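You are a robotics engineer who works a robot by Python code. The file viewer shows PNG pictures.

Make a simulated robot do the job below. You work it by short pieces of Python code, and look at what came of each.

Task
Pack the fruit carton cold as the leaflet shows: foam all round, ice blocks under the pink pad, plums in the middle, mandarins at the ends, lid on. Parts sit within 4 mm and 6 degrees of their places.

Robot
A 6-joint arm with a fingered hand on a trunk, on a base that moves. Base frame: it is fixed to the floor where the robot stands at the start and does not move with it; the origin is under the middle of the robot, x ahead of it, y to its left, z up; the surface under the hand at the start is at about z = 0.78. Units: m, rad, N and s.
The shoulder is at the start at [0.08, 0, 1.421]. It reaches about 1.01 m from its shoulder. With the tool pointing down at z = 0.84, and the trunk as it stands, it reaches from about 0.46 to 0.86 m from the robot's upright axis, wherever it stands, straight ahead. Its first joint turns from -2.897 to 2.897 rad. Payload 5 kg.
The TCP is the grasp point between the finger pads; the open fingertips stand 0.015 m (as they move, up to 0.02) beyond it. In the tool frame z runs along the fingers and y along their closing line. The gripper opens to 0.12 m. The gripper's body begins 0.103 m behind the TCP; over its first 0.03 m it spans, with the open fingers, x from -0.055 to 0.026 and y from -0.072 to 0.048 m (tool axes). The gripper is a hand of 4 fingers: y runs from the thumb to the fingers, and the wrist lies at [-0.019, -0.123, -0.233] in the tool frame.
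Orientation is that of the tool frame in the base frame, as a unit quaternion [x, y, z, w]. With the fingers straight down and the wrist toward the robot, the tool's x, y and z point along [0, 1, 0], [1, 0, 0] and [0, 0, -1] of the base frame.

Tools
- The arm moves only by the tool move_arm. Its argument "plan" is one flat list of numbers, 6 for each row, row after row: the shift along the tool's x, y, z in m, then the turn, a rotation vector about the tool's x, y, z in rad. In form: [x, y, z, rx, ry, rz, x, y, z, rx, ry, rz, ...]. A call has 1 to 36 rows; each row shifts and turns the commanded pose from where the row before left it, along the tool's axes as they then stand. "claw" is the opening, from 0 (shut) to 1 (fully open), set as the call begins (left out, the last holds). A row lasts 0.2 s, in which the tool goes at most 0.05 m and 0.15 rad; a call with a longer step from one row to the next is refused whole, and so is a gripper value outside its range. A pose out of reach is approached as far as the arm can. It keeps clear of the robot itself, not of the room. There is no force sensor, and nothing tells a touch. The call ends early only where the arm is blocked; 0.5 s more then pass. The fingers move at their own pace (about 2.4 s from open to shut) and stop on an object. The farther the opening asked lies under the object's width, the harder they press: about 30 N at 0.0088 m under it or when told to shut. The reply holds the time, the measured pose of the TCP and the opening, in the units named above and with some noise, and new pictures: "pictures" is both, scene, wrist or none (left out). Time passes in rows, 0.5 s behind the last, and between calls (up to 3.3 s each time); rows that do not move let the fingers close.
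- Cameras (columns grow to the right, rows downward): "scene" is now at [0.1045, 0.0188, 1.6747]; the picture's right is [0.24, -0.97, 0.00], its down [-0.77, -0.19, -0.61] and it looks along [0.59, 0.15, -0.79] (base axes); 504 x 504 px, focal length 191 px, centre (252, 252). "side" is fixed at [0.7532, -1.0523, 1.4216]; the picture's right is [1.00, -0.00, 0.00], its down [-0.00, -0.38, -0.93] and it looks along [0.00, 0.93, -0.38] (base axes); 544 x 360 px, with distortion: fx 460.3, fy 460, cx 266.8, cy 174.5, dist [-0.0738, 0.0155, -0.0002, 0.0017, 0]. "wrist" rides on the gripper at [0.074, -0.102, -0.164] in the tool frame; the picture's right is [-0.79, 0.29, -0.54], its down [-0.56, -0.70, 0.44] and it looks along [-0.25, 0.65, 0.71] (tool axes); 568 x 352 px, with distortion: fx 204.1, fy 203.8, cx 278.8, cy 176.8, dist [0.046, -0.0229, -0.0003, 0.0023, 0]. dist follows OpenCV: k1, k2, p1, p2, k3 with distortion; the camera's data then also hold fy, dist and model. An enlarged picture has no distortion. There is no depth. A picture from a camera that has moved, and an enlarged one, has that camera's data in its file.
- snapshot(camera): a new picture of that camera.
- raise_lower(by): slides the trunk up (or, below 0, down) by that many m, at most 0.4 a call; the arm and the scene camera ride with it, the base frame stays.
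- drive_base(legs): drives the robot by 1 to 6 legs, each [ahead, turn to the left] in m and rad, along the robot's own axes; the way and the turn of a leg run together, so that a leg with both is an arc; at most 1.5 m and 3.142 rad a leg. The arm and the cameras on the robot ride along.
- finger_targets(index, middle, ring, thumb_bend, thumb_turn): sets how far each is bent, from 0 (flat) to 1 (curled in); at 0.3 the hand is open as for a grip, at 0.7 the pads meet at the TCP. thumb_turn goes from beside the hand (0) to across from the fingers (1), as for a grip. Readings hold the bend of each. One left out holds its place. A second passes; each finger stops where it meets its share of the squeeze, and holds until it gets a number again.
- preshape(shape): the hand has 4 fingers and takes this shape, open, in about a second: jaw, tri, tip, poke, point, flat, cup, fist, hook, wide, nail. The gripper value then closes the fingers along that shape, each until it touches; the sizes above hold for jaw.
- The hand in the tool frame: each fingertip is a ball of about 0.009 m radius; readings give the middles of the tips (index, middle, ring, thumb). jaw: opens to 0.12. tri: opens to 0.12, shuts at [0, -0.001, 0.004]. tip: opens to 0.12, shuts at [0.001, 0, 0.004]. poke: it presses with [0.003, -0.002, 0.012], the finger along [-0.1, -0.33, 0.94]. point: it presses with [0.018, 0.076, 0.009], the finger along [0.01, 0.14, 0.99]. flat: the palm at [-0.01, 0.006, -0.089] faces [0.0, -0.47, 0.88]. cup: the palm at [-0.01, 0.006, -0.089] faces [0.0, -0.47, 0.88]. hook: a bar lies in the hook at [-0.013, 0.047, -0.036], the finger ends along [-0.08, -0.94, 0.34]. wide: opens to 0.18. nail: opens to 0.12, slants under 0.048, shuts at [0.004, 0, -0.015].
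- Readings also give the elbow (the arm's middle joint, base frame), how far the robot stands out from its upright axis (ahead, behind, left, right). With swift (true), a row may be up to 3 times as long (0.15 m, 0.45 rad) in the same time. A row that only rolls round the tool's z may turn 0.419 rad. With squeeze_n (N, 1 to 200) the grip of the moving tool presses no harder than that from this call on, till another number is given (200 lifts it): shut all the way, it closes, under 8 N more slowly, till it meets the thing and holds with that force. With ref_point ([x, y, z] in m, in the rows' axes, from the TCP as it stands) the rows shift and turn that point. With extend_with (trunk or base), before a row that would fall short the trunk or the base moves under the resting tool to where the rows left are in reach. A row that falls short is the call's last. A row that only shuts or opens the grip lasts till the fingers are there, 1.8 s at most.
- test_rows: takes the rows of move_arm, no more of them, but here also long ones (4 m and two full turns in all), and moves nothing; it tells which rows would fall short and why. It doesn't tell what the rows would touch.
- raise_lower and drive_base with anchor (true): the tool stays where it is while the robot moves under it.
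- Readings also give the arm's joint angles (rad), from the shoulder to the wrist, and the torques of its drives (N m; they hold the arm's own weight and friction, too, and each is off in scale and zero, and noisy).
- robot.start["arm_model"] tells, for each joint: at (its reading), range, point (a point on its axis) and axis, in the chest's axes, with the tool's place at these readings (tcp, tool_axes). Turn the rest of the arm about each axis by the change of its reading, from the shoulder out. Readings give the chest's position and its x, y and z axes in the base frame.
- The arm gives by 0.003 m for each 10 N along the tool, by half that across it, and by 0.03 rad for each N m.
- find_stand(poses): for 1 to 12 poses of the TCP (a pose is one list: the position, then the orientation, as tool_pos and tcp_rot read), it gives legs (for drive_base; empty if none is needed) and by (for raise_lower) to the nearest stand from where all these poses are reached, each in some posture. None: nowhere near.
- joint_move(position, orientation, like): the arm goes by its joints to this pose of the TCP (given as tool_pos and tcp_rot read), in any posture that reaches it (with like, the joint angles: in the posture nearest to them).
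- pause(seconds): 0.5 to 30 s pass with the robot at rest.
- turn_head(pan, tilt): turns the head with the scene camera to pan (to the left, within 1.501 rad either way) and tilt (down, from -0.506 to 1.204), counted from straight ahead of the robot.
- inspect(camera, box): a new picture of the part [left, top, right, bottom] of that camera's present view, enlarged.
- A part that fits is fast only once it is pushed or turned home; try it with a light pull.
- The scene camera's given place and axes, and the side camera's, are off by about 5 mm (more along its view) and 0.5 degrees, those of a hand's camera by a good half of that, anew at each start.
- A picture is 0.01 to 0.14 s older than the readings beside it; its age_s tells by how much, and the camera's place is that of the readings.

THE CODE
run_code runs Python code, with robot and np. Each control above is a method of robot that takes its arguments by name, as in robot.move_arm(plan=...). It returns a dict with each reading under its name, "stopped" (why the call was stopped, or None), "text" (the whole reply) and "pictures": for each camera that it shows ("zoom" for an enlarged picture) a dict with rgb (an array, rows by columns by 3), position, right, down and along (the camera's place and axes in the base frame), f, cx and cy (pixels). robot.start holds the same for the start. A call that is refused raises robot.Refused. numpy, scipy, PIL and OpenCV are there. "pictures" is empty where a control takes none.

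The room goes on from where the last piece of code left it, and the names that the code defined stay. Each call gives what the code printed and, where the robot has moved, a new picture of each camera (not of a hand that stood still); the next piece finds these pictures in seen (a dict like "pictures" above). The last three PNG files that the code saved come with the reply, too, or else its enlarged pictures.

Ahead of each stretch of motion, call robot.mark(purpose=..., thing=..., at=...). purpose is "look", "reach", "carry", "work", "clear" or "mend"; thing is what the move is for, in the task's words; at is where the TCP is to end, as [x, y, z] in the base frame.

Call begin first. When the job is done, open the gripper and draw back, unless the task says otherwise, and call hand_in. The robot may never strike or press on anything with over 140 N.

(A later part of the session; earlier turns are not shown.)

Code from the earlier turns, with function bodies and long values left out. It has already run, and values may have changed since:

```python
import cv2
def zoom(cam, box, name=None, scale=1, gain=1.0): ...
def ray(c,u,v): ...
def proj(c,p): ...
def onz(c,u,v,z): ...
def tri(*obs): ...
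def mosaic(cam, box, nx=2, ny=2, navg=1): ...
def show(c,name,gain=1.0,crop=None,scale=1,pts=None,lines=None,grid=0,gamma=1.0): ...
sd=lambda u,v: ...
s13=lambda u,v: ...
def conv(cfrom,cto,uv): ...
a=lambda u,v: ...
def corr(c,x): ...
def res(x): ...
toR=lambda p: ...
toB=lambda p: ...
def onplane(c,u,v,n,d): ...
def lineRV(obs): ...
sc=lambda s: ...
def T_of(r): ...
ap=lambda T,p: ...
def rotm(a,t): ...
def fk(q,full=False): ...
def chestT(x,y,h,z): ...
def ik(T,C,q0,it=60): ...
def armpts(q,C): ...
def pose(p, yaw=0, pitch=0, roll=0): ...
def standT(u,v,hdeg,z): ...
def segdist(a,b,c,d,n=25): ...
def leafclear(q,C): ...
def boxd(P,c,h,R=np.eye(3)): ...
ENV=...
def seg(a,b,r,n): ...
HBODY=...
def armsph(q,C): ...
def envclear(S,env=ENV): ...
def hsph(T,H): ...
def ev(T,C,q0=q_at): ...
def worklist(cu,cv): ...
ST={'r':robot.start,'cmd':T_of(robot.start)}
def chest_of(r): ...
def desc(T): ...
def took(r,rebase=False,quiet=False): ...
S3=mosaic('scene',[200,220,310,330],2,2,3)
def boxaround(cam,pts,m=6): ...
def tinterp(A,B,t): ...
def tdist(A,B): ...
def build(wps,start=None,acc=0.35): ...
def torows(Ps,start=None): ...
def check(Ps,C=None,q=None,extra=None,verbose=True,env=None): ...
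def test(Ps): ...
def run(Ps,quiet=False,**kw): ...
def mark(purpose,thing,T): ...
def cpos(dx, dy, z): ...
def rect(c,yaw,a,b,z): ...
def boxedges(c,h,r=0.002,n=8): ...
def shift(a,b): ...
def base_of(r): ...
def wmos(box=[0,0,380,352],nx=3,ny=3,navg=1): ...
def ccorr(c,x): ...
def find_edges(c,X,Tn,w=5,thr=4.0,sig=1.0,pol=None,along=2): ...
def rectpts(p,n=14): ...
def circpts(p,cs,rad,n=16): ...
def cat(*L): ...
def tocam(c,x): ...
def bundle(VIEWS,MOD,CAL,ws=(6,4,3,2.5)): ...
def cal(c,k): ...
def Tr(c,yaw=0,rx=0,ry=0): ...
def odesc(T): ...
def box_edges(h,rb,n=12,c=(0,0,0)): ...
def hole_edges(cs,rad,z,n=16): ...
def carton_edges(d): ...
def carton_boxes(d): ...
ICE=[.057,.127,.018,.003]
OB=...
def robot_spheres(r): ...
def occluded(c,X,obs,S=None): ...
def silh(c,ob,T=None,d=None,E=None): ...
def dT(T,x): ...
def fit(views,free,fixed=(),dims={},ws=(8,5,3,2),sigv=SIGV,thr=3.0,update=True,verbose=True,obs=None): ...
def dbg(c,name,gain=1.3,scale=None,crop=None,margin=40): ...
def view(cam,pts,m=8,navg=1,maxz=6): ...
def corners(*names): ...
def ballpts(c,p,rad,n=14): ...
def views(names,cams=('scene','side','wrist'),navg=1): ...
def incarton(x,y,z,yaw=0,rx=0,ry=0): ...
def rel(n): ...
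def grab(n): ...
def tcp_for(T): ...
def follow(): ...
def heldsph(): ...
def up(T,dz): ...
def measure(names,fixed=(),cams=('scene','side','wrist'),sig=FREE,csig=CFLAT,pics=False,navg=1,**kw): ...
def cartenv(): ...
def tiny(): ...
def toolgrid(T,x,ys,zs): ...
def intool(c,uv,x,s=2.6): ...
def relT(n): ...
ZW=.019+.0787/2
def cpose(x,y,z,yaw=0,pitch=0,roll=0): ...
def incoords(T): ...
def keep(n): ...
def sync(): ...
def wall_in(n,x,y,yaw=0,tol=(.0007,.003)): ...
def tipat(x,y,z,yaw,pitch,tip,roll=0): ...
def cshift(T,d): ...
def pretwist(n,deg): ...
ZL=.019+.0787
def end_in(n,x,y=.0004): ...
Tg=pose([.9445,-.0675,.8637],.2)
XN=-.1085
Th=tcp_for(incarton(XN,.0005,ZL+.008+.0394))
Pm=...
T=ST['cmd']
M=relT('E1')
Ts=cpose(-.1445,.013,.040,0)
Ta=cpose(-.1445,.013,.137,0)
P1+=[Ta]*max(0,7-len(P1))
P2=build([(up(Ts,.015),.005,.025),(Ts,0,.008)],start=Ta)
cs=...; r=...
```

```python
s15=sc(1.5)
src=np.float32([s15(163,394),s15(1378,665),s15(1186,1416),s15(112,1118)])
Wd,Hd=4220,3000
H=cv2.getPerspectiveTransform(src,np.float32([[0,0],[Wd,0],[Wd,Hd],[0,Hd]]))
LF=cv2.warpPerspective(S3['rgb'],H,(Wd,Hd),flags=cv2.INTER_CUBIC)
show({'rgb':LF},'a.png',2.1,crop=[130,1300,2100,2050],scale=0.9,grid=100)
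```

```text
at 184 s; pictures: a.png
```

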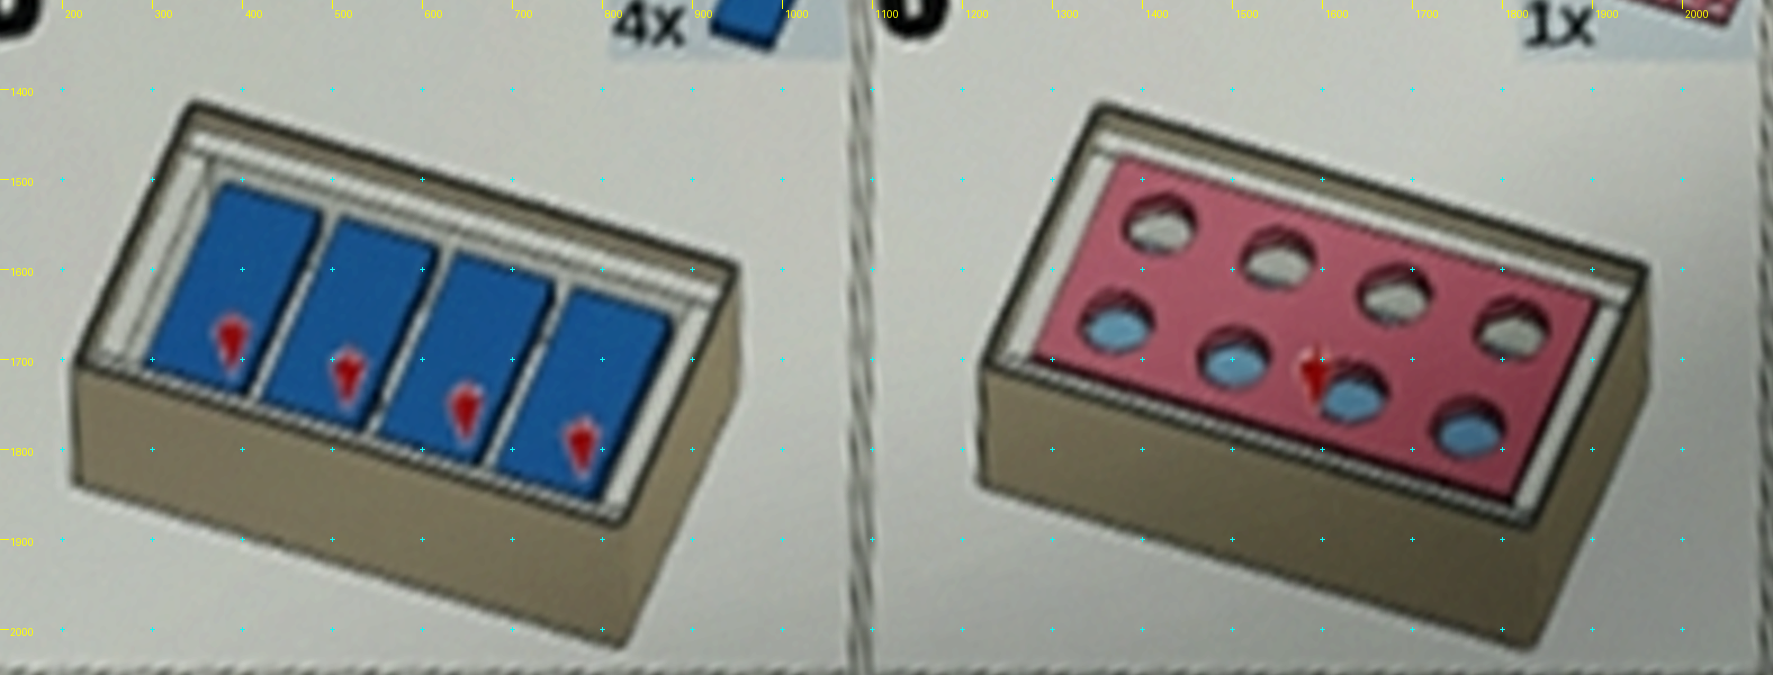

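```python
import inspect as _ins
from PIL import Image
for cam in ('scene','side','wrist'):
    r=robot.snapshot(camera=cam)
    p=list(r['pictures'].values())[0]
    im=Image.fromarray(p['rgb']); im=im.resize((im.width*2,im.height*2),Image.LANCZOS); im.save(cam+'.png')
```

```text
zoom (cam, box, name=None, scale=1, gain=1.0)
least_squares (fun, x0, jac='2-point', bounds=(-inf, inf), method='trf', ftol=1e-08, xtol=1e-08, gtol=1e-08, x_scale=None, loss='linear', f_scale=1.0, diff_step=None, tr_solver=None, tr_options=None, jac_sparsity=None, max_nfev=None, verbose=0, args=(), kwargs=None, callback=None, workers=None)
ray (c, u, v)
proj (c, p)
onz (c, u, v, z)
tri (*obs)
mosaic (cam, box, nx=2, ny=2, navg=1)
show (c, name, gain=1.0, crop=None, scale=1, pts=None, lines=None, grid=0, gamma=1.0)
sd (u, v)
s13 (u, v)
conv (cfrom, cto, uv)
a (u, v)
corr (c, x)
res (x)
toR (p)
toB (p)
onplane (c, u, v, n, d)
lineRV (obs)
sc (s)
d2 (u, v)
s25 (u, v)
T_of (r)
ap (T, p)
s16 (u, v)
rotm (a, t)
fk (q, full=False)
chestT (x, y, h, z)
ik (T, C, q0, it=60)
armpts (q, C)
pose (p, yaw=0, pitch=0, roll=0)
standT (u, v, hdeg, z)
segdist (a, b, c, d, n=25)
leafclear (q, C)
boxd (P, c, h, R=array([[1., 0., 0.],
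       [0., 1., 0.],
       [0., 0., 1.]]))
seg (a, b, r, n)
armsph (q, C)
envclear (S, env={'leaflet': ([0.5825, 0.631, 0.912], [0.004, 0.212, 0.152], array([[ 0.8689,  0.    ,  0.4951],
       [ 0.    ,  1.    ,  0.    ],
       [-0.4951,  0.    ,  0.8689]])), 'brace': ([0.64, 0.63, 0.86], [0.04, 0.15, 0.09], array([[1., 0., 0.],
       [0., 1., 0.],
       [0., 0., 1.]])), 'shelf': ([0.95, 0.2, 1.6], [0.152, 0.9, 0.22], array([[1., 0., 0.],
       [0., 1., 0.],
       [0., 0., 1.]])), 'wall': ([1.193, 0, 1], [0.1, 3, 2], array([[1., 0., 0.],
       [0., 1., 0.],
       [0., 0., 1.]])), 'lwall': ([0, 1.19, 1], [3, 0.1, 2], array([[1., 0., 0.],
       [0., 1., 0.],
       [0., 0., 1.]])), 'table': ([0.781, 0.295, 0.76], [0.312, 0.795, 0.02], array([[1., 0., 0.],
       [0., 1., 0.],
       [0., 0., 1.]])), 'parts': ([0.77, 0.1, 0.82], [0.27, 0.293, 0.025], array([[1., 0., 0.],
       [0., 1., 0.],
       [0., 0., 1.]])), 'cw0': (array([ 0.5747, -0.3256,  0.8366]), [0.002, 0.09075, 0.057], array([[ 0.9997, -0.0244,  0.    ],
       [ 0.0244,  0.9997, -0.    ],
       [-0.    ,  0.    ,  1.    ]])), 'cw1': (array([ 0.8826, -0.3181,  0.8366]), [0.002, 0.09075, 0.057], array([[ 0.9997, -0.0244,  0.    ],
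       [ 0.0244,  0.9997, -0.    ],
       [-0.    ,  0.    ,  1.    ]])), 'cw2': (array([ 0.7308, -0.4105,  0.8366]), [0.156, 0.002, 0.057], array([[ 0.9997, -0.0244,  0.    ],
       [ 0.0244,  0.9997, -0.    ],
       [-0.    ,  0.    ,  1.    ]])), 'cw3': (array([ 0.7265, -0.2331,  0.8366]), [0.156, 0.002, 0.057], array([[ 0.9997, -0.0244,  0.    ],
       [ 0.0244,  0.9997, -0.    ],
       [-0.    ,  0.    ,  1.    ]]))})
hsph (T, H)
ev (T, C, q0=array([-0.0894,  0.5156,  0.    ,  1.7993, -0.0539, -1.671 ,  0.066 ]))
worklist (cu, cv)
rel (n)
chest_of (r)
desc (T)
took (r, rebase=False, quiet=False)
boxaround (cam, pts, m=6)
tinterp (A, B, t)
tdist (A, B)
build (wps, start=None, acc=0.35)
torows (Ps, start=None)
check (Ps, C=None, q=None, extra=None, verbose=True, env=None)
test (Ps)
mark (purpose, thing, T)
cpos (dx, dy, z)
rect (c, yaw, a, b, z)
boxedges (c, h, r=0.002, n=8)
shift (a, b)
base_of (r)
wmos (box=[0, 0, 380, 352], nx=3, ny=3, navg=1)
map_coordinates (input, coordinates, output=None, order=3, mode='constant', cval=0.0, prefilter=True)
gaussian_filter1d (input, sigma, axis=-1, order=0, output=None, mode='reflect', cval=0.0, truncate=4.0, *, radius=None)
ccorr (c, x)
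find_edges (c, X, Tn, w=5, thr=4.0, sig=1.0, pol=None, along=2)
rectpts (p, n=14)
circpts (p, cs, rad, n=16)
cat (*L)
tocam (c, x)
bundle (VIEWS, MOD, CAL, ws=(6, 4, 3, 2.5))
cal (c, k)
Tr (c, yaw=0, rx=0, ry=0)
at 184 s; pictures: scene.png, side.png, wrist.png
```

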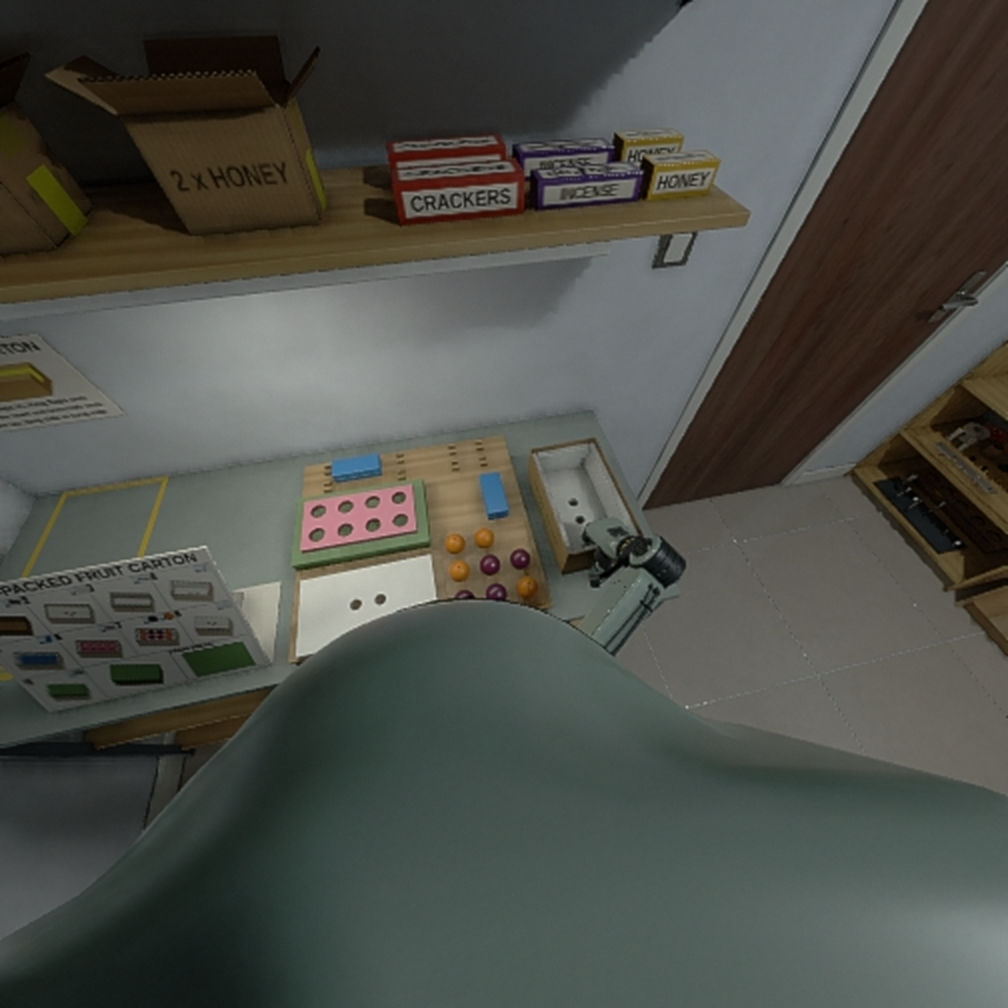

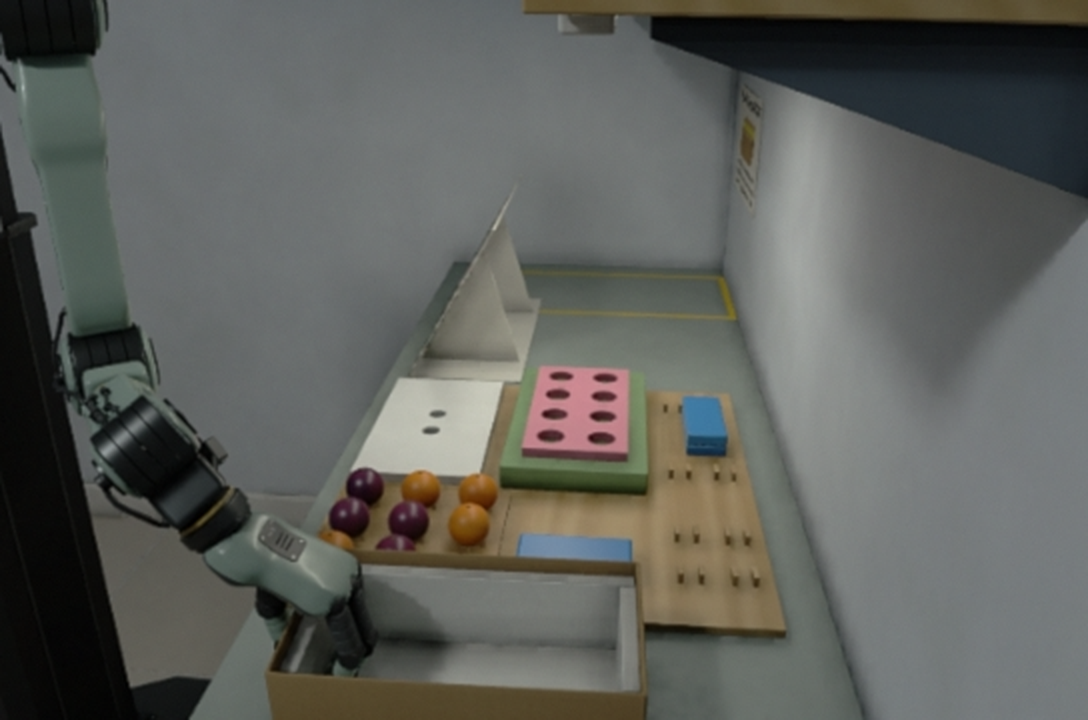

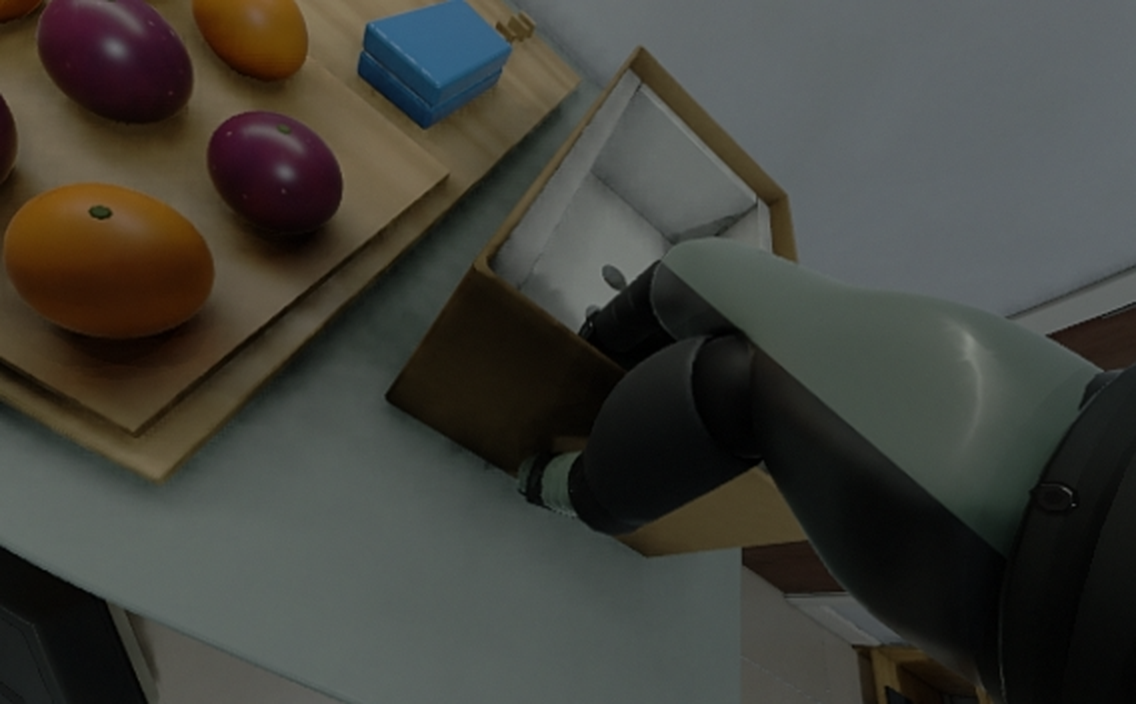

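```python
print(OB['iA1']['d'],ICE)
for n in('iA1','iA2','iB1','iB2'):OB[n]['d']=np.array([0.057,0.1275,0.018,0.003])
vs=views(['iA1','iA2'],navg=2)
cs=fit(vs,{'iA1':[.006,.006,.002,1e-4,1e-4,.05],'iA2':[.006,.006,.002,1e-4,1e-4,.05]})
for c,n in zip(cs,'abc'):dbg(c,n+'.png',1.3)
vs=views(['iB1','iB2'],cams=('scene','side'),navg=2)
cs2=fit(vs,{'iB1':[.006,.006,.002,1e-4,1e-4,.05],'iB2':[.006,.006,.002,1e-4,1e-4,.05]})
print(HBODY.round(3))
```

```text
[0.057, 0.127, 0.018, 0.003] [0.057, 0.127, 0.018, 0.003]
  views: [('S', 72, 74, 0.31), ('D', 26, 26, 0.07), ('W', 44, 62, 0.08)]
   iA1 c=[ 0.8157 -0.1171  0.8172] yaw=90.11 rx=-0.00 ry=0.00 sd [0.2 0.6 0.4] [0.01 0.01 0.13] 
   iA2 c=[ 0.8142 -0.1186  0.8029] yaw=90.26 rx=0.00 ry=-0.00 sd [0.4 0.6 0.5] [0.01 0.01 0.16] 
  views: [('S', 59, 62, 0.14), ('D', 60, 65, 0.23)]
   iB1 c=[0.984  0.2351 0.8177] yaw=0.14 rx=0.00 ry=0.00 sd [0.2 1.2 0.6] [0.01 0.01 0.16] 
   iB2 c=[0.986  0.2354 0.7987] yaw=0.28 rx=-0.00 ry=-0.00 sd [0.2 1.2 0.7] [0.01 0.01 0.21] 
[[-0.019 -0.123 -0.233  0.045]
 [-0.019 -0.107 -0.211  0.045]
 [-0.019 -0.091 -0.19   0.045]
 [-0.019 -0.075 -0.168  0.045]
 [-0.025 -0.05  -0.135  0.024]
 [-0.026 -0.031 -0.126  0.024]
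 [-0.028 -0.012 -0.116  0.024]
 [-0.029  0.006 -0.107  0.024]
 [-0.03   0.025 -0.098  0.024]
 [ 0.    -0.05  -0.135  0.024]
 [ 0.    -0.031 -0.126  0.024]
 [ 0.    -0.012 -0.116  0.024]
 [ 0.     0.006 -0.107  0.024]
 [ 0.     0.025 -0.098  0.024]
 [ 0.08  -0.11  -0.175  0.028]]
at 184 s; pictures: a.png, b.png, c.png
```

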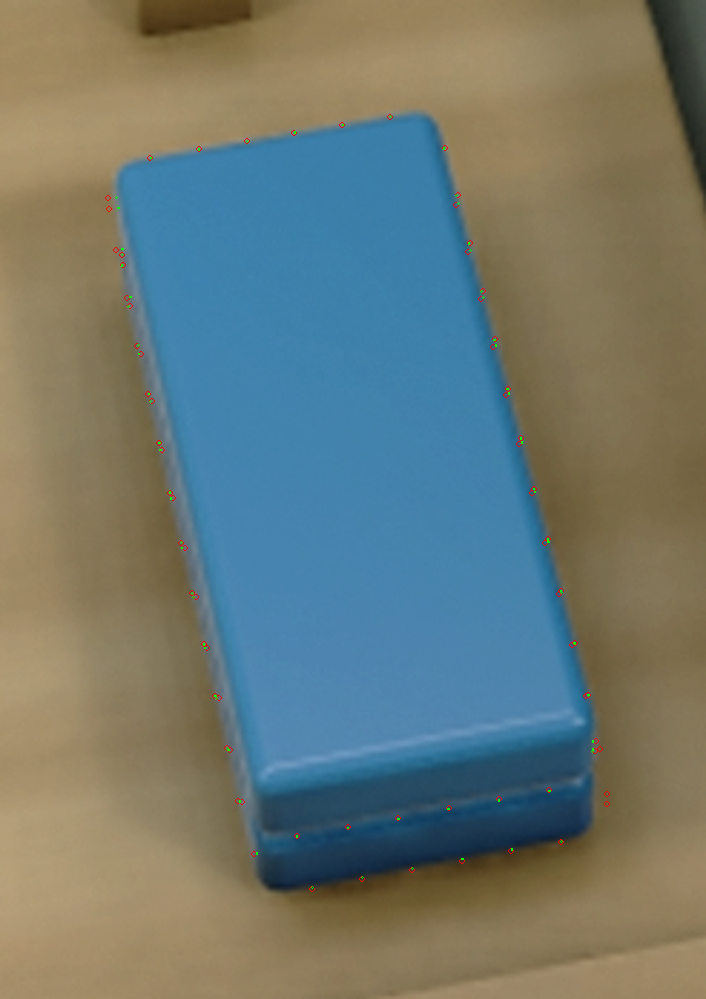

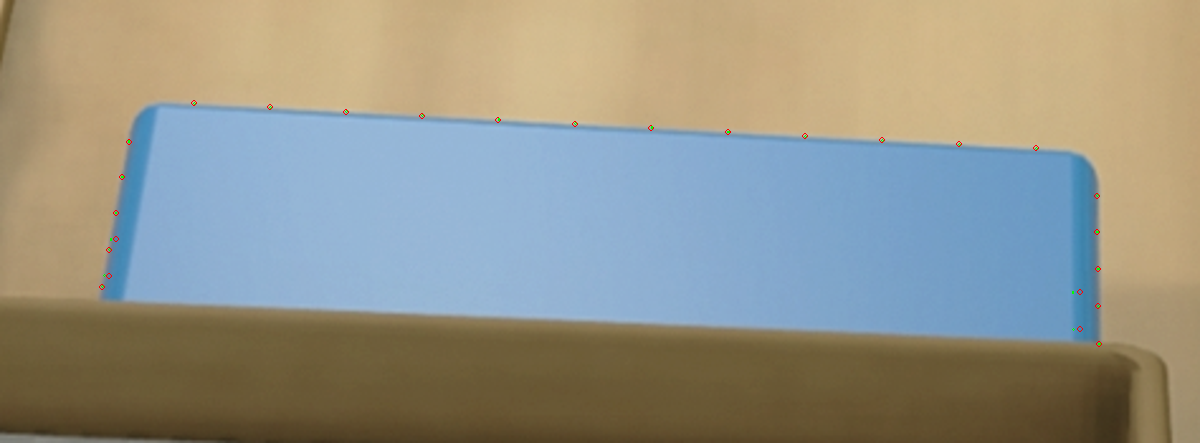

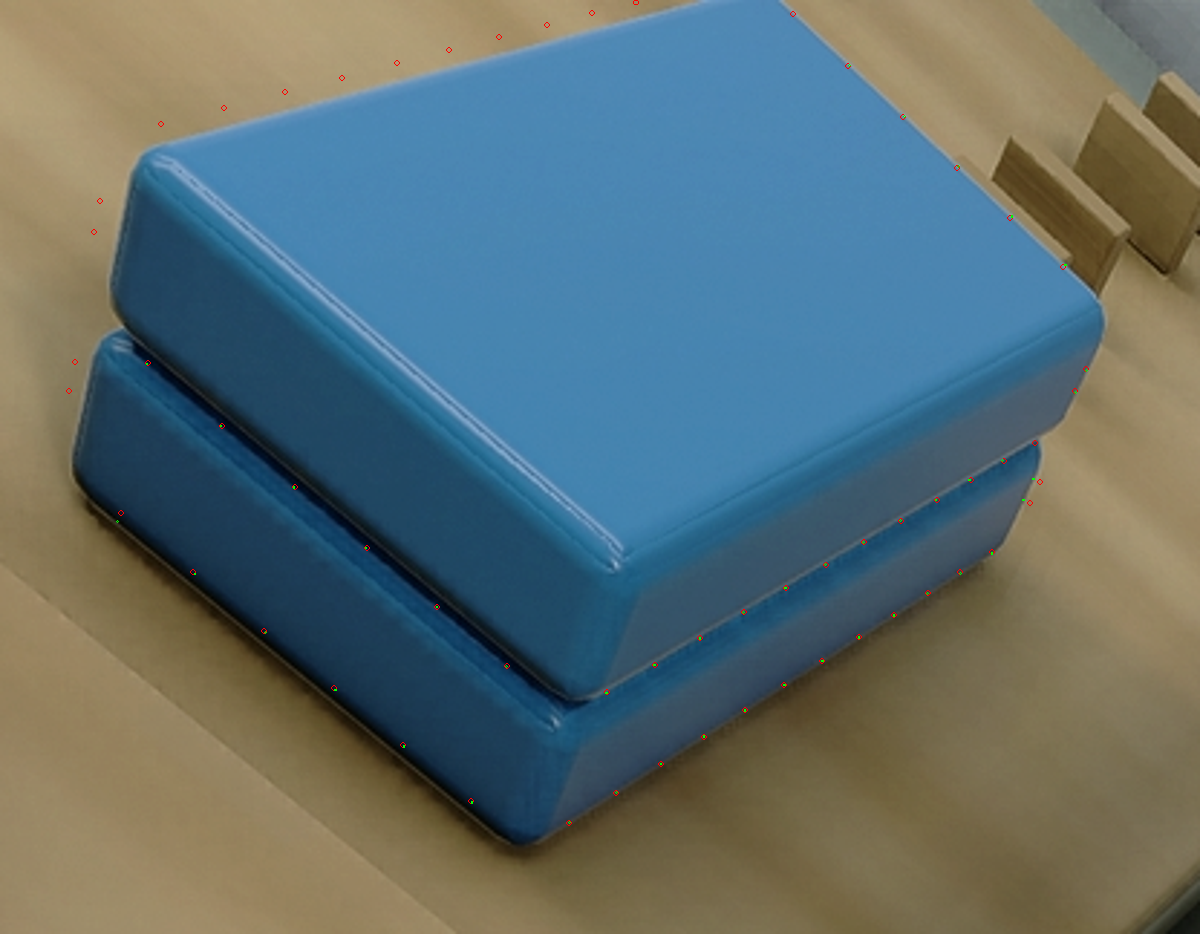

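```python
OB['iA1']['T']=Tr([0.8157,-0.1175,0.8185],90.1);OB['iA2']['T']=Tr([0.8150,-0.1185,0.8005],90.2)
for n in('iA1','iA2'):OB[n]['d']=np.array([0.055,0.127,0.018,0.003])
vs=views(['iA1','iA2'],navg=2)
cs=fit(vs,{'iA1':[.006,.006,.002,1e-4,1e-4,.05],'iA2':[.006,.006,.002,1e-4,1e-4,.05]},dims={'iA1':[.003,.002,.001,.0005],'iA2':[.003,.002,.001,.0005]},ws=(14,10,6,4,3,2))
for c,n in zip(cs,'abc'):dbg(c,n+'.png',1.3)
```

```text
views: [('S', 67, 74, 0.2), ('D', 24, 26, 0.12), ('W', 56, 62, 0.13)]
   iA1 c=[ 0.816  -0.1177  0.818 ] yaw=90.20 rx=0.00 ry=-0.00 sd [0.2 0.7 0.5] [0.01 0.01 0.13] [0.0545 0.1273 0.0185 0.0028]
   iA2 c=[ 0.8157 -0.1179  0.8036] yaw=90.22 rx=-0.00 ry=0.00 sd [0.3 0.7 0.7] [0.01 0.01 0.15] [0.0575 0.1292 0.0186 0.0031]
at 184 s; pictures: a.png, b.png, c.png
```

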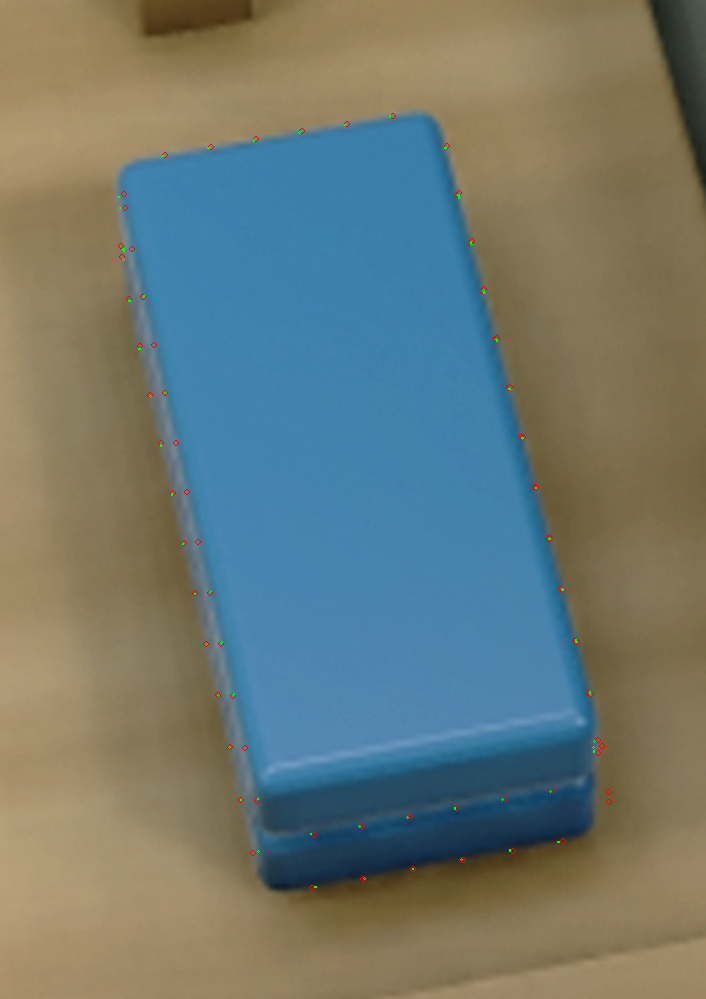

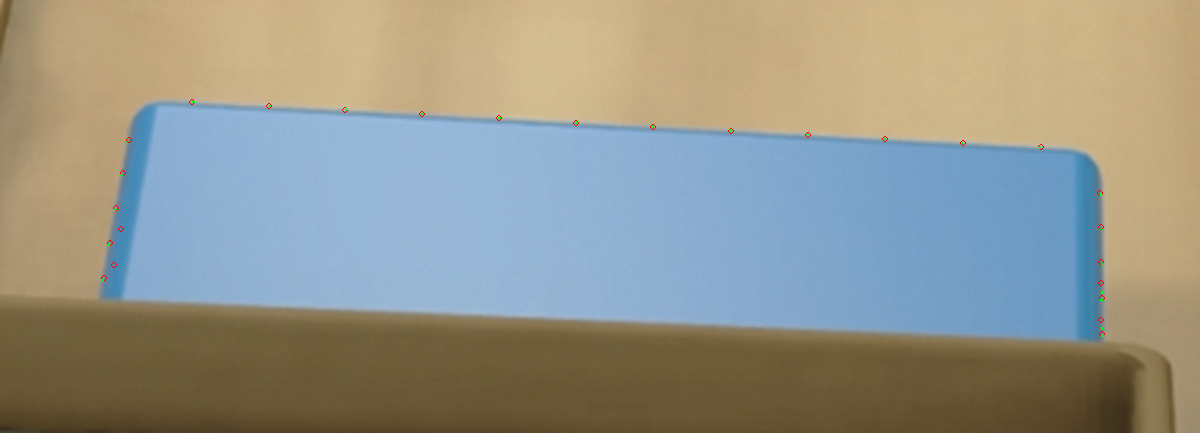

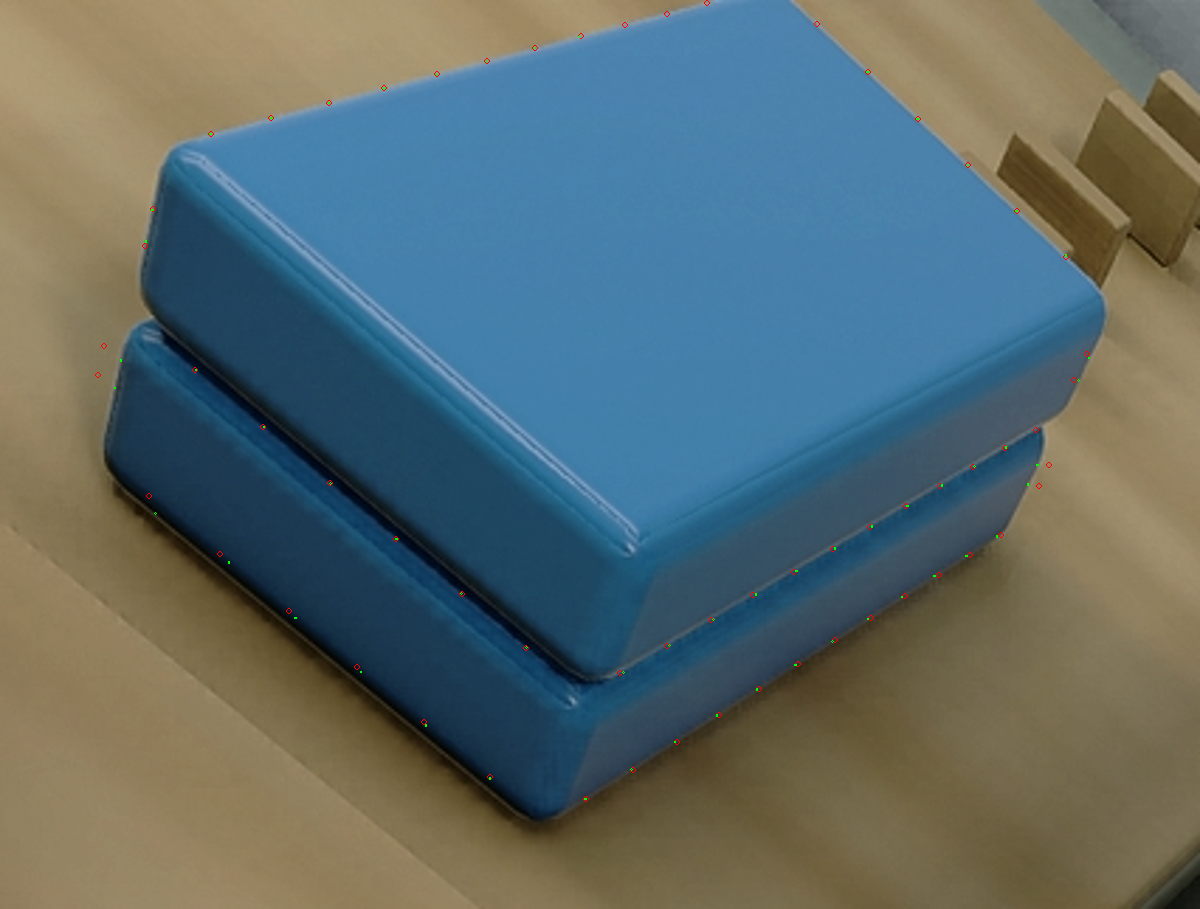

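```python
keep('E1');cartenv()
for n in('iA1','iA2','iB1','iB2'):OB[n]['d']=np.array([0.055,0.1273,0.018,0.003])
OB['iA1']['T']=Tr([0.816,-0.1175,0.8183],90.2);OB['iA2']['T']=Tr([0.8155,-0.1178,0.8003],90.2)
for yw in(-90,90):
    H1=pose([0.816,-0.1175,0.885],yw)
    Ps=build([(up(ST['cmd'],0.125),0.035,0.04),(pose([0.72,-0.2,0.955],yw*.6),0.06,0.046),(H1,0,0.04)])
    qs=check(Ps);print(qs[-1].round(2));test(Ps)
    qs=check(build([(pose([0.816,-0.1175,0.80],yw),0,0.04)],start=H1),q=qs[-1])
tiny()
```

```text
rows=18 ikerr=0.0000 elbow=[1.36,2.15] wrist=-1.81 j7=[-0.92,1.42] sh=0.06 {'cw0': 0.022, 'cw2': 0.053, 'cw3': 0.058}
[-0.04  0.49  0.    1.36 -0.67 -1.81  1.42]
test: every row is in reach
fingertips at the last pose, as now bent (base frame): [[0.807, -0.215, 0.881], [0.785, -0.212, 0.882], [0.765, -0.21, 0.885], [0.803, -0.178, 0.882]]
rows=5 ikerr=0.0000 elbow=[1.13,1.34] wrist=-1.79 j7=[1.44,1.57] sh=0.48 {'parts': 0.029, 'cw3': 0.062}
rows=17 ikerr=0.0000 elbow=[0.91,2.03] wrist=-1.96 j7=[-1.82,-0.78] sh=0.06 {'cw0': 0.022, 'cw2': 0.054, 'cw3': 0.058}
[ 0.35  0.74  0.    0.91  0.63 -1.86 -1.82]
test: every row is in reach
fingertips at the last pose, as now bent (base frame): [[0.795, -0.179, 0.881], [0.817, -0.182, 0.882], [0.838, -0.184, 0.885], [0.799, -0.216, 0.882]]
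rows=5 ikerr=0.0000 elbow=[0.49,0.88] wrist=-1.83 j7=[-2.01,-1.83] sh=0.74 {'parts': 0.029, 'cw1': 0.049, 'cw3': 0.038}
at 184 s; pictures: scene, wrist, side, z.png
```

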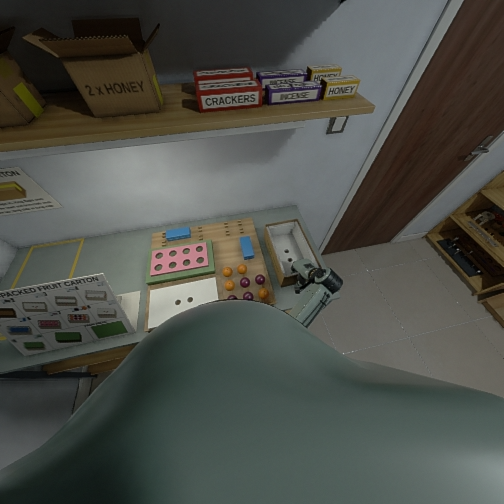

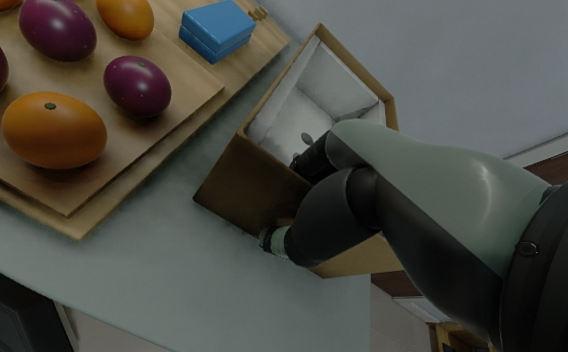

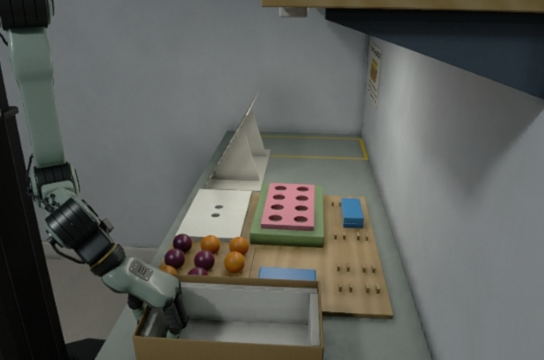

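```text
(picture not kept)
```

```python
H1=pose([0.816,-0.1175,0.885],-89.8)
Ps=build([(up(ST['cmd'],0.13),0.035,0.04),(pose([0.72,-0.2,0.96],-54),0.06,0.046),(H1,0,0.04)])
mark('clear','foam end wall',up(ST['cmd'],0.13))
run([ST['cmd']],claw=0.36)
mark('reach','ice block',pose([0.816,-0.1175,0.826],-89.8))
r=run(Ps)
r=took(robot.preshape(shape='tri'));print(r['fingertips'],r['bend'])
vs=views(['iA1','iA2'],navg=1)
cs=fit(vs,{'iA1':[.003,.003,.001,1e-4,1e-4,.02],'iA2':[.003,.003,.001,1e-4,1e-4,.02]},dims={'iA1':[.002,.001,.001,.0005],'iA2':[.002,.001,.001,.0005]},ws=(8,5,3,2))
dbg(cs[2],'c.png',1.3)
cs=measure(['E1','E2','L1','L2'],cams=('scene','side'),sig=[.002,.002,.001,.02,.02,.01])
```

```text
t=185.0 stop=None uvz=[ 0.5858 -0.3121  0.8202] yaw=1.30 pitch=-0.01 roll=-0.32 err=[1.9 0.2 0.6] w=0.0414 q=[0.942, 0.054, 0.0, 1.799, 0.524, -1.468, -0.932] trunk=1.4013
t=189.1 stop=None uvz=[ 0.8168 -0.1171  0.8853] yaw=-89.90 pitch=-0.01 roll=-0.11 err=[0.8 0.4 0.3] w=0.0419 q=[-0.038, 0.499, 0.0, 1.353, -0.667, -1.808, 1.417] trunk=1.4013
t=190.0 stop=None uvz=[ 0.8166 -0.1176  0.8851] yaw=-89.90 pitch=-0.01 roll=-0.11 err=[ 0.6 -0.1  0.1] w=0.1186 q=[-0.037, 0.499, 0.0, 1.353, -0.668, -1.808, 1.417] trunk=1.4013
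[[0.0111, 0.0655, 0.0042], [-0.0116, 0.0679, 0.005], [-0.0341, -0.0066, -0.0614], [0.0002, -0.0698, 0.0023]] [0.31, 0.31, 0.92, 0.3, 0.98]
  views: [('S', 59, 65, 0.17), ('D', 19, 19, 0.07), ('W', 28, 30, 0.13)]
   iA1 c=[ 0.816  -0.1175  0.8177] yaw=90.18 rx=0.00 ry=0.00 sd [0.2 0.5 0.4] [0.01 0.01 0.17] [0.055  0.1274 0.0186 0.0028]
   iA2 c=[ 0.8165 -0.1186  0.8008] yaw=90.13 rx=-0.00 ry=-0.00 sd [0.4 0.6 0.8] [0.01 0.01 0.19] [0.058  0.128  0.0179 0.003 ]
  views: [('S', 190, 216, 0.21), ('D', 147, 196, 0.15)]
   E1 c=[ 0.5854 -0.3241  0.8377] yaw=1.39 rx=0.18 ry=0.54 sd [0.2 0.5 0.3] [0.33 0.31 0.16] 
   E2 c=[ 0.8736 -0.3175  0.8384] yaw=1.42 rx=-0.29 ry=0.43 sd [0.3 0.5 0.4] [0.45 0.42 0.2 ] 
   L1 c=[ 0.7283 -0.2422  0.8379] yaw=1.35 rx=-0.66 ry=0.02 sd [0.3 0.4 0.3] [0.32 0.12 0.13] 
   L2 c=[ 0.726  -0.4007  0.8393] yaw=1.39 rx=-0.40 ry=0.09 sd [0.3 0.3 0.3] [0.25 0.11 0.09] 
   carton c=[ 0.7304 -0.3217  0.7796] yaw=1.30 rx=0.00 ry=0.00 sd [0.1 0.3 0.2] [0.   0.   0.06] 
   rel E1 xyz(mm)=[-145.     0.8   58.1] yaw=0.10 rx=0.18 ry=0.54
   rel E2 xyz(mm)=[143.3   1.   58.8] yaw=0.13 rx=-0.29 ry=0.43
   rel L1 xyz(mm)=[-0.3 79.5 58.3] yaw=0.06 rx=-0.66 ry=0.02
   rel L2 xyz(mm)=[ -6.2 -78.9  59.7] yaw=0.09 rx=-0.40 ry=0.09
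at 190 s; pictures: scene, wrist, side, c.png
```

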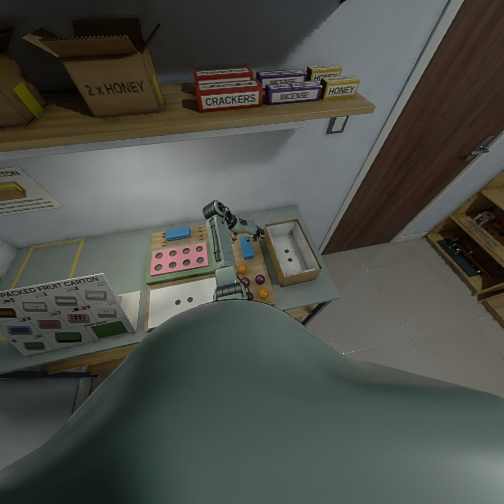

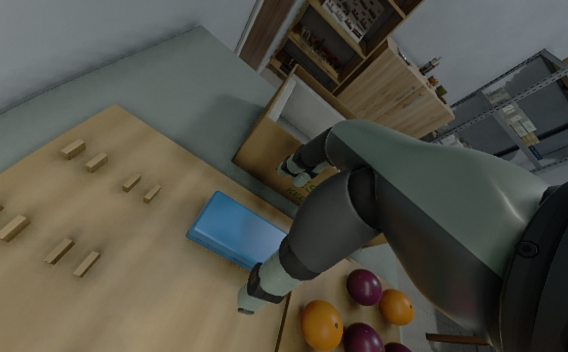

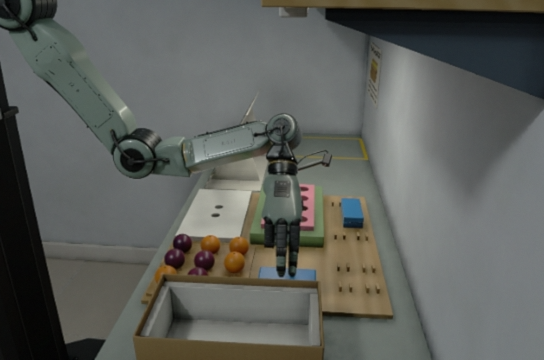

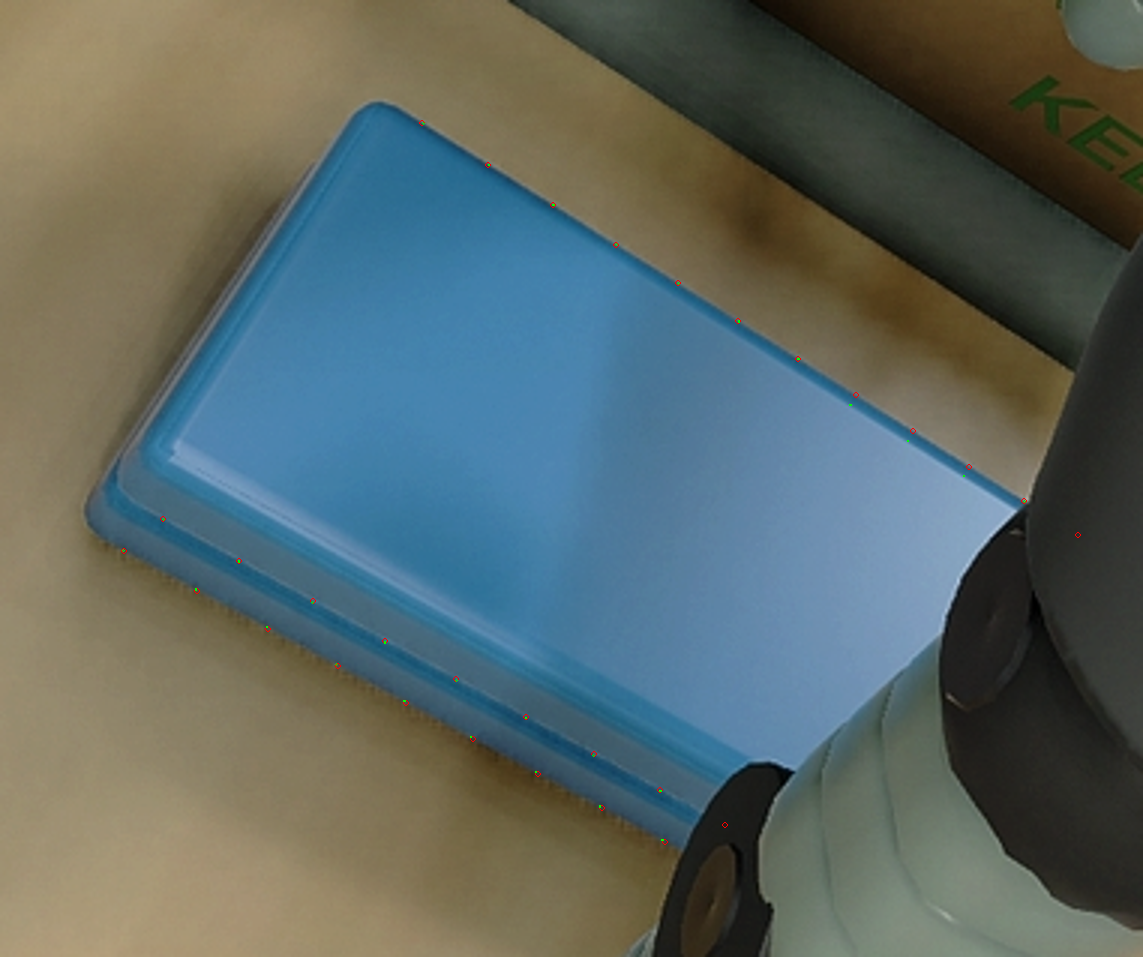

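```python
keep('E1');sync();cartenv()
for n in('iA1','iA2'):OB[n]['d']=np.array([0.055,0.1273,0.018,0.003])
OB['iA1']['T']=Tr([0.816,-0.1175,0.818],90.2);OB['iA2']['T']=Tr([0.816,-0.118,0.800],90.2)
Gp=pose([0.8155,-0.1175,0.8246],-89.8,-1.5)
mark('reach','ice block',Gp)
r=run(build([(Gp,0,0.025)]),claw=0.60);print(r['fingertips'])
r=run([Gp],claw=0.415,squeeze_n=200);print(r['fingertips'],r['bend'])
vs=views(['iA1'],navg=1)
cs=fit(vs,{'iA1':[.003,.003,.001,.02,.02,.03]},ws=(8,5,3,2))
dbg(cs[2],'c.png',1.3)
```

```text
t=191.3 stop=None uvz=[ 0.8144 -0.1173  0.825 ] yaw=-90.02 pitch=-1.48 roll=0.19 err=[-1.1  0.2  0.4] w=0.0748 q=[-0.047, 0.478, 0.0, 1.199, -0.674, -1.674, 1.534] trunk=1.4013
[[0.0103, 0.0435, 0.0051], [-0.011, 0.0431, 0.0054], [-0.0322, -0.0081, -0.0652], [0.0003, -0.0476, 0.0042]]
t=193.0 stop=None uvz=[ 0.8143 -0.1174  0.8252] yaw=-90.02 pitch=-1.48 roll=0.19 err=[-1.2  0.1  0.6] w=0.0491 q=[-0.047, 0.476, 0.0, 1.201, -0.674, -1.674, 1.534] trunk=1.4013
[[0.0117, 0.0328, 0.0052], [-0.0108, 0.0332, 0.0056], [-0.033, -0.008, -0.0718], [-0.0001, -0.0365, 0.0041]] [0.54, 0.54, 0.99, 0.53, 1.0]
  views: [('S', 16, 17, 0.28), ('D', 14, 14, 0.05), ('W', 11, 12, 0.15)]
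   iA1 c=[ 0.8159 -0.1159  0.8178] yaw=89.92 rx=0.04 ry=0.15 sd [0.2 0.6 0.5] [0.72 0.59 0.4 ]
at 193 s; pictures: scene, wrist, side, c.png
```

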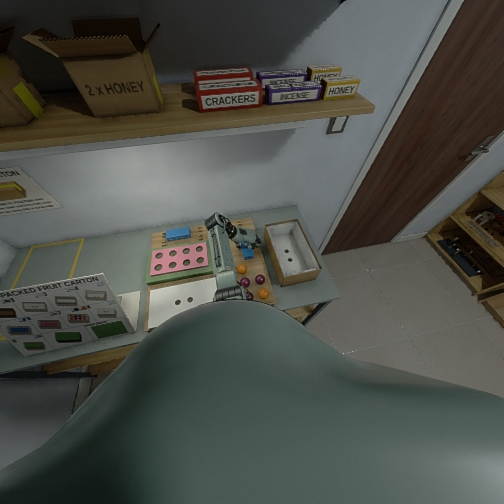

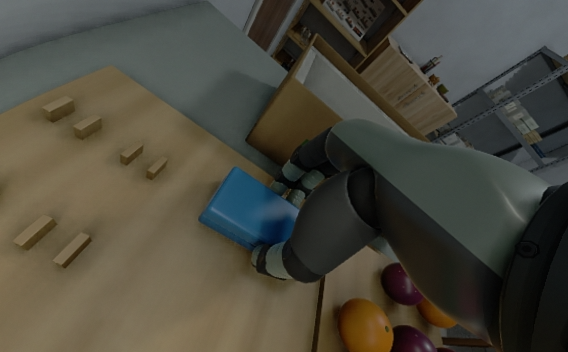

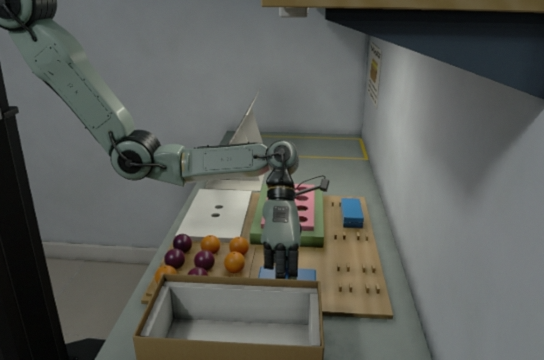

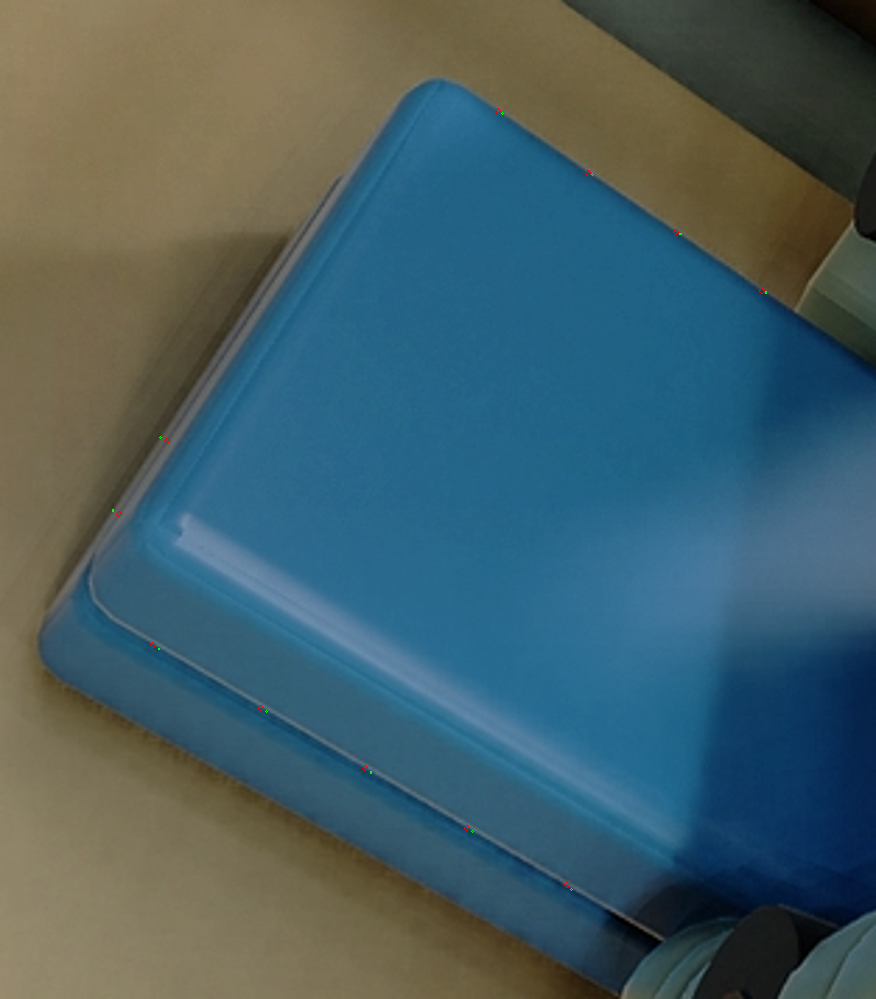

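```python
cs=fit(vs,{'iA1':[.002,.002,.0005,.005,.005,.01]},dims={'iA1':[.003,.001,.0005,.0003]},ws=(5,3,2))
T=T_of(ST['r']);ft=np.array(ST['r']['fingertips'])
for f in ft[[0,1,3]]: print((ap(np.linalg.inv(OB['iA1']['T']),ap(T,f))*1000).round(1))
c=cal(mosaic('wrist',[190,150,340,300],2,2,2),'W')
show(c,'a.png',1.6,pts=np.vstack([ballpts(c,ap(T,f),r_) for f,r_ in zip(ft[[0,1,3]],(.009,.009,.0102))]))
c=view('side',corners('iA1'),m=12,navg=2);show(c,'b.png',1.4,scale=2)
print(ST['r']['joint torques'])
```

```text
views: [('S', 16, 17, 0.1), ('D', 14, 14, 0.03), ('W', 10, 12, 0.11)]
   iA1 c=[ 0.8159 -0.116   0.8177] yaw=89.90 rx=0.07 ry=0.09 sd [0.2 0.5 0.4] [0.27 0.26 0.32] [0.0557 0.1273 0.0178 0.0031]
[-34.3 -10.2   3.1]
[-34.7  12.3   2.6]
[35.   1.6  2.5]
[0.74, 21.84, -0.34, 8.36, -1.46, 0.08, 0.35]
at 193 s; pictures: a.png, b.png
```

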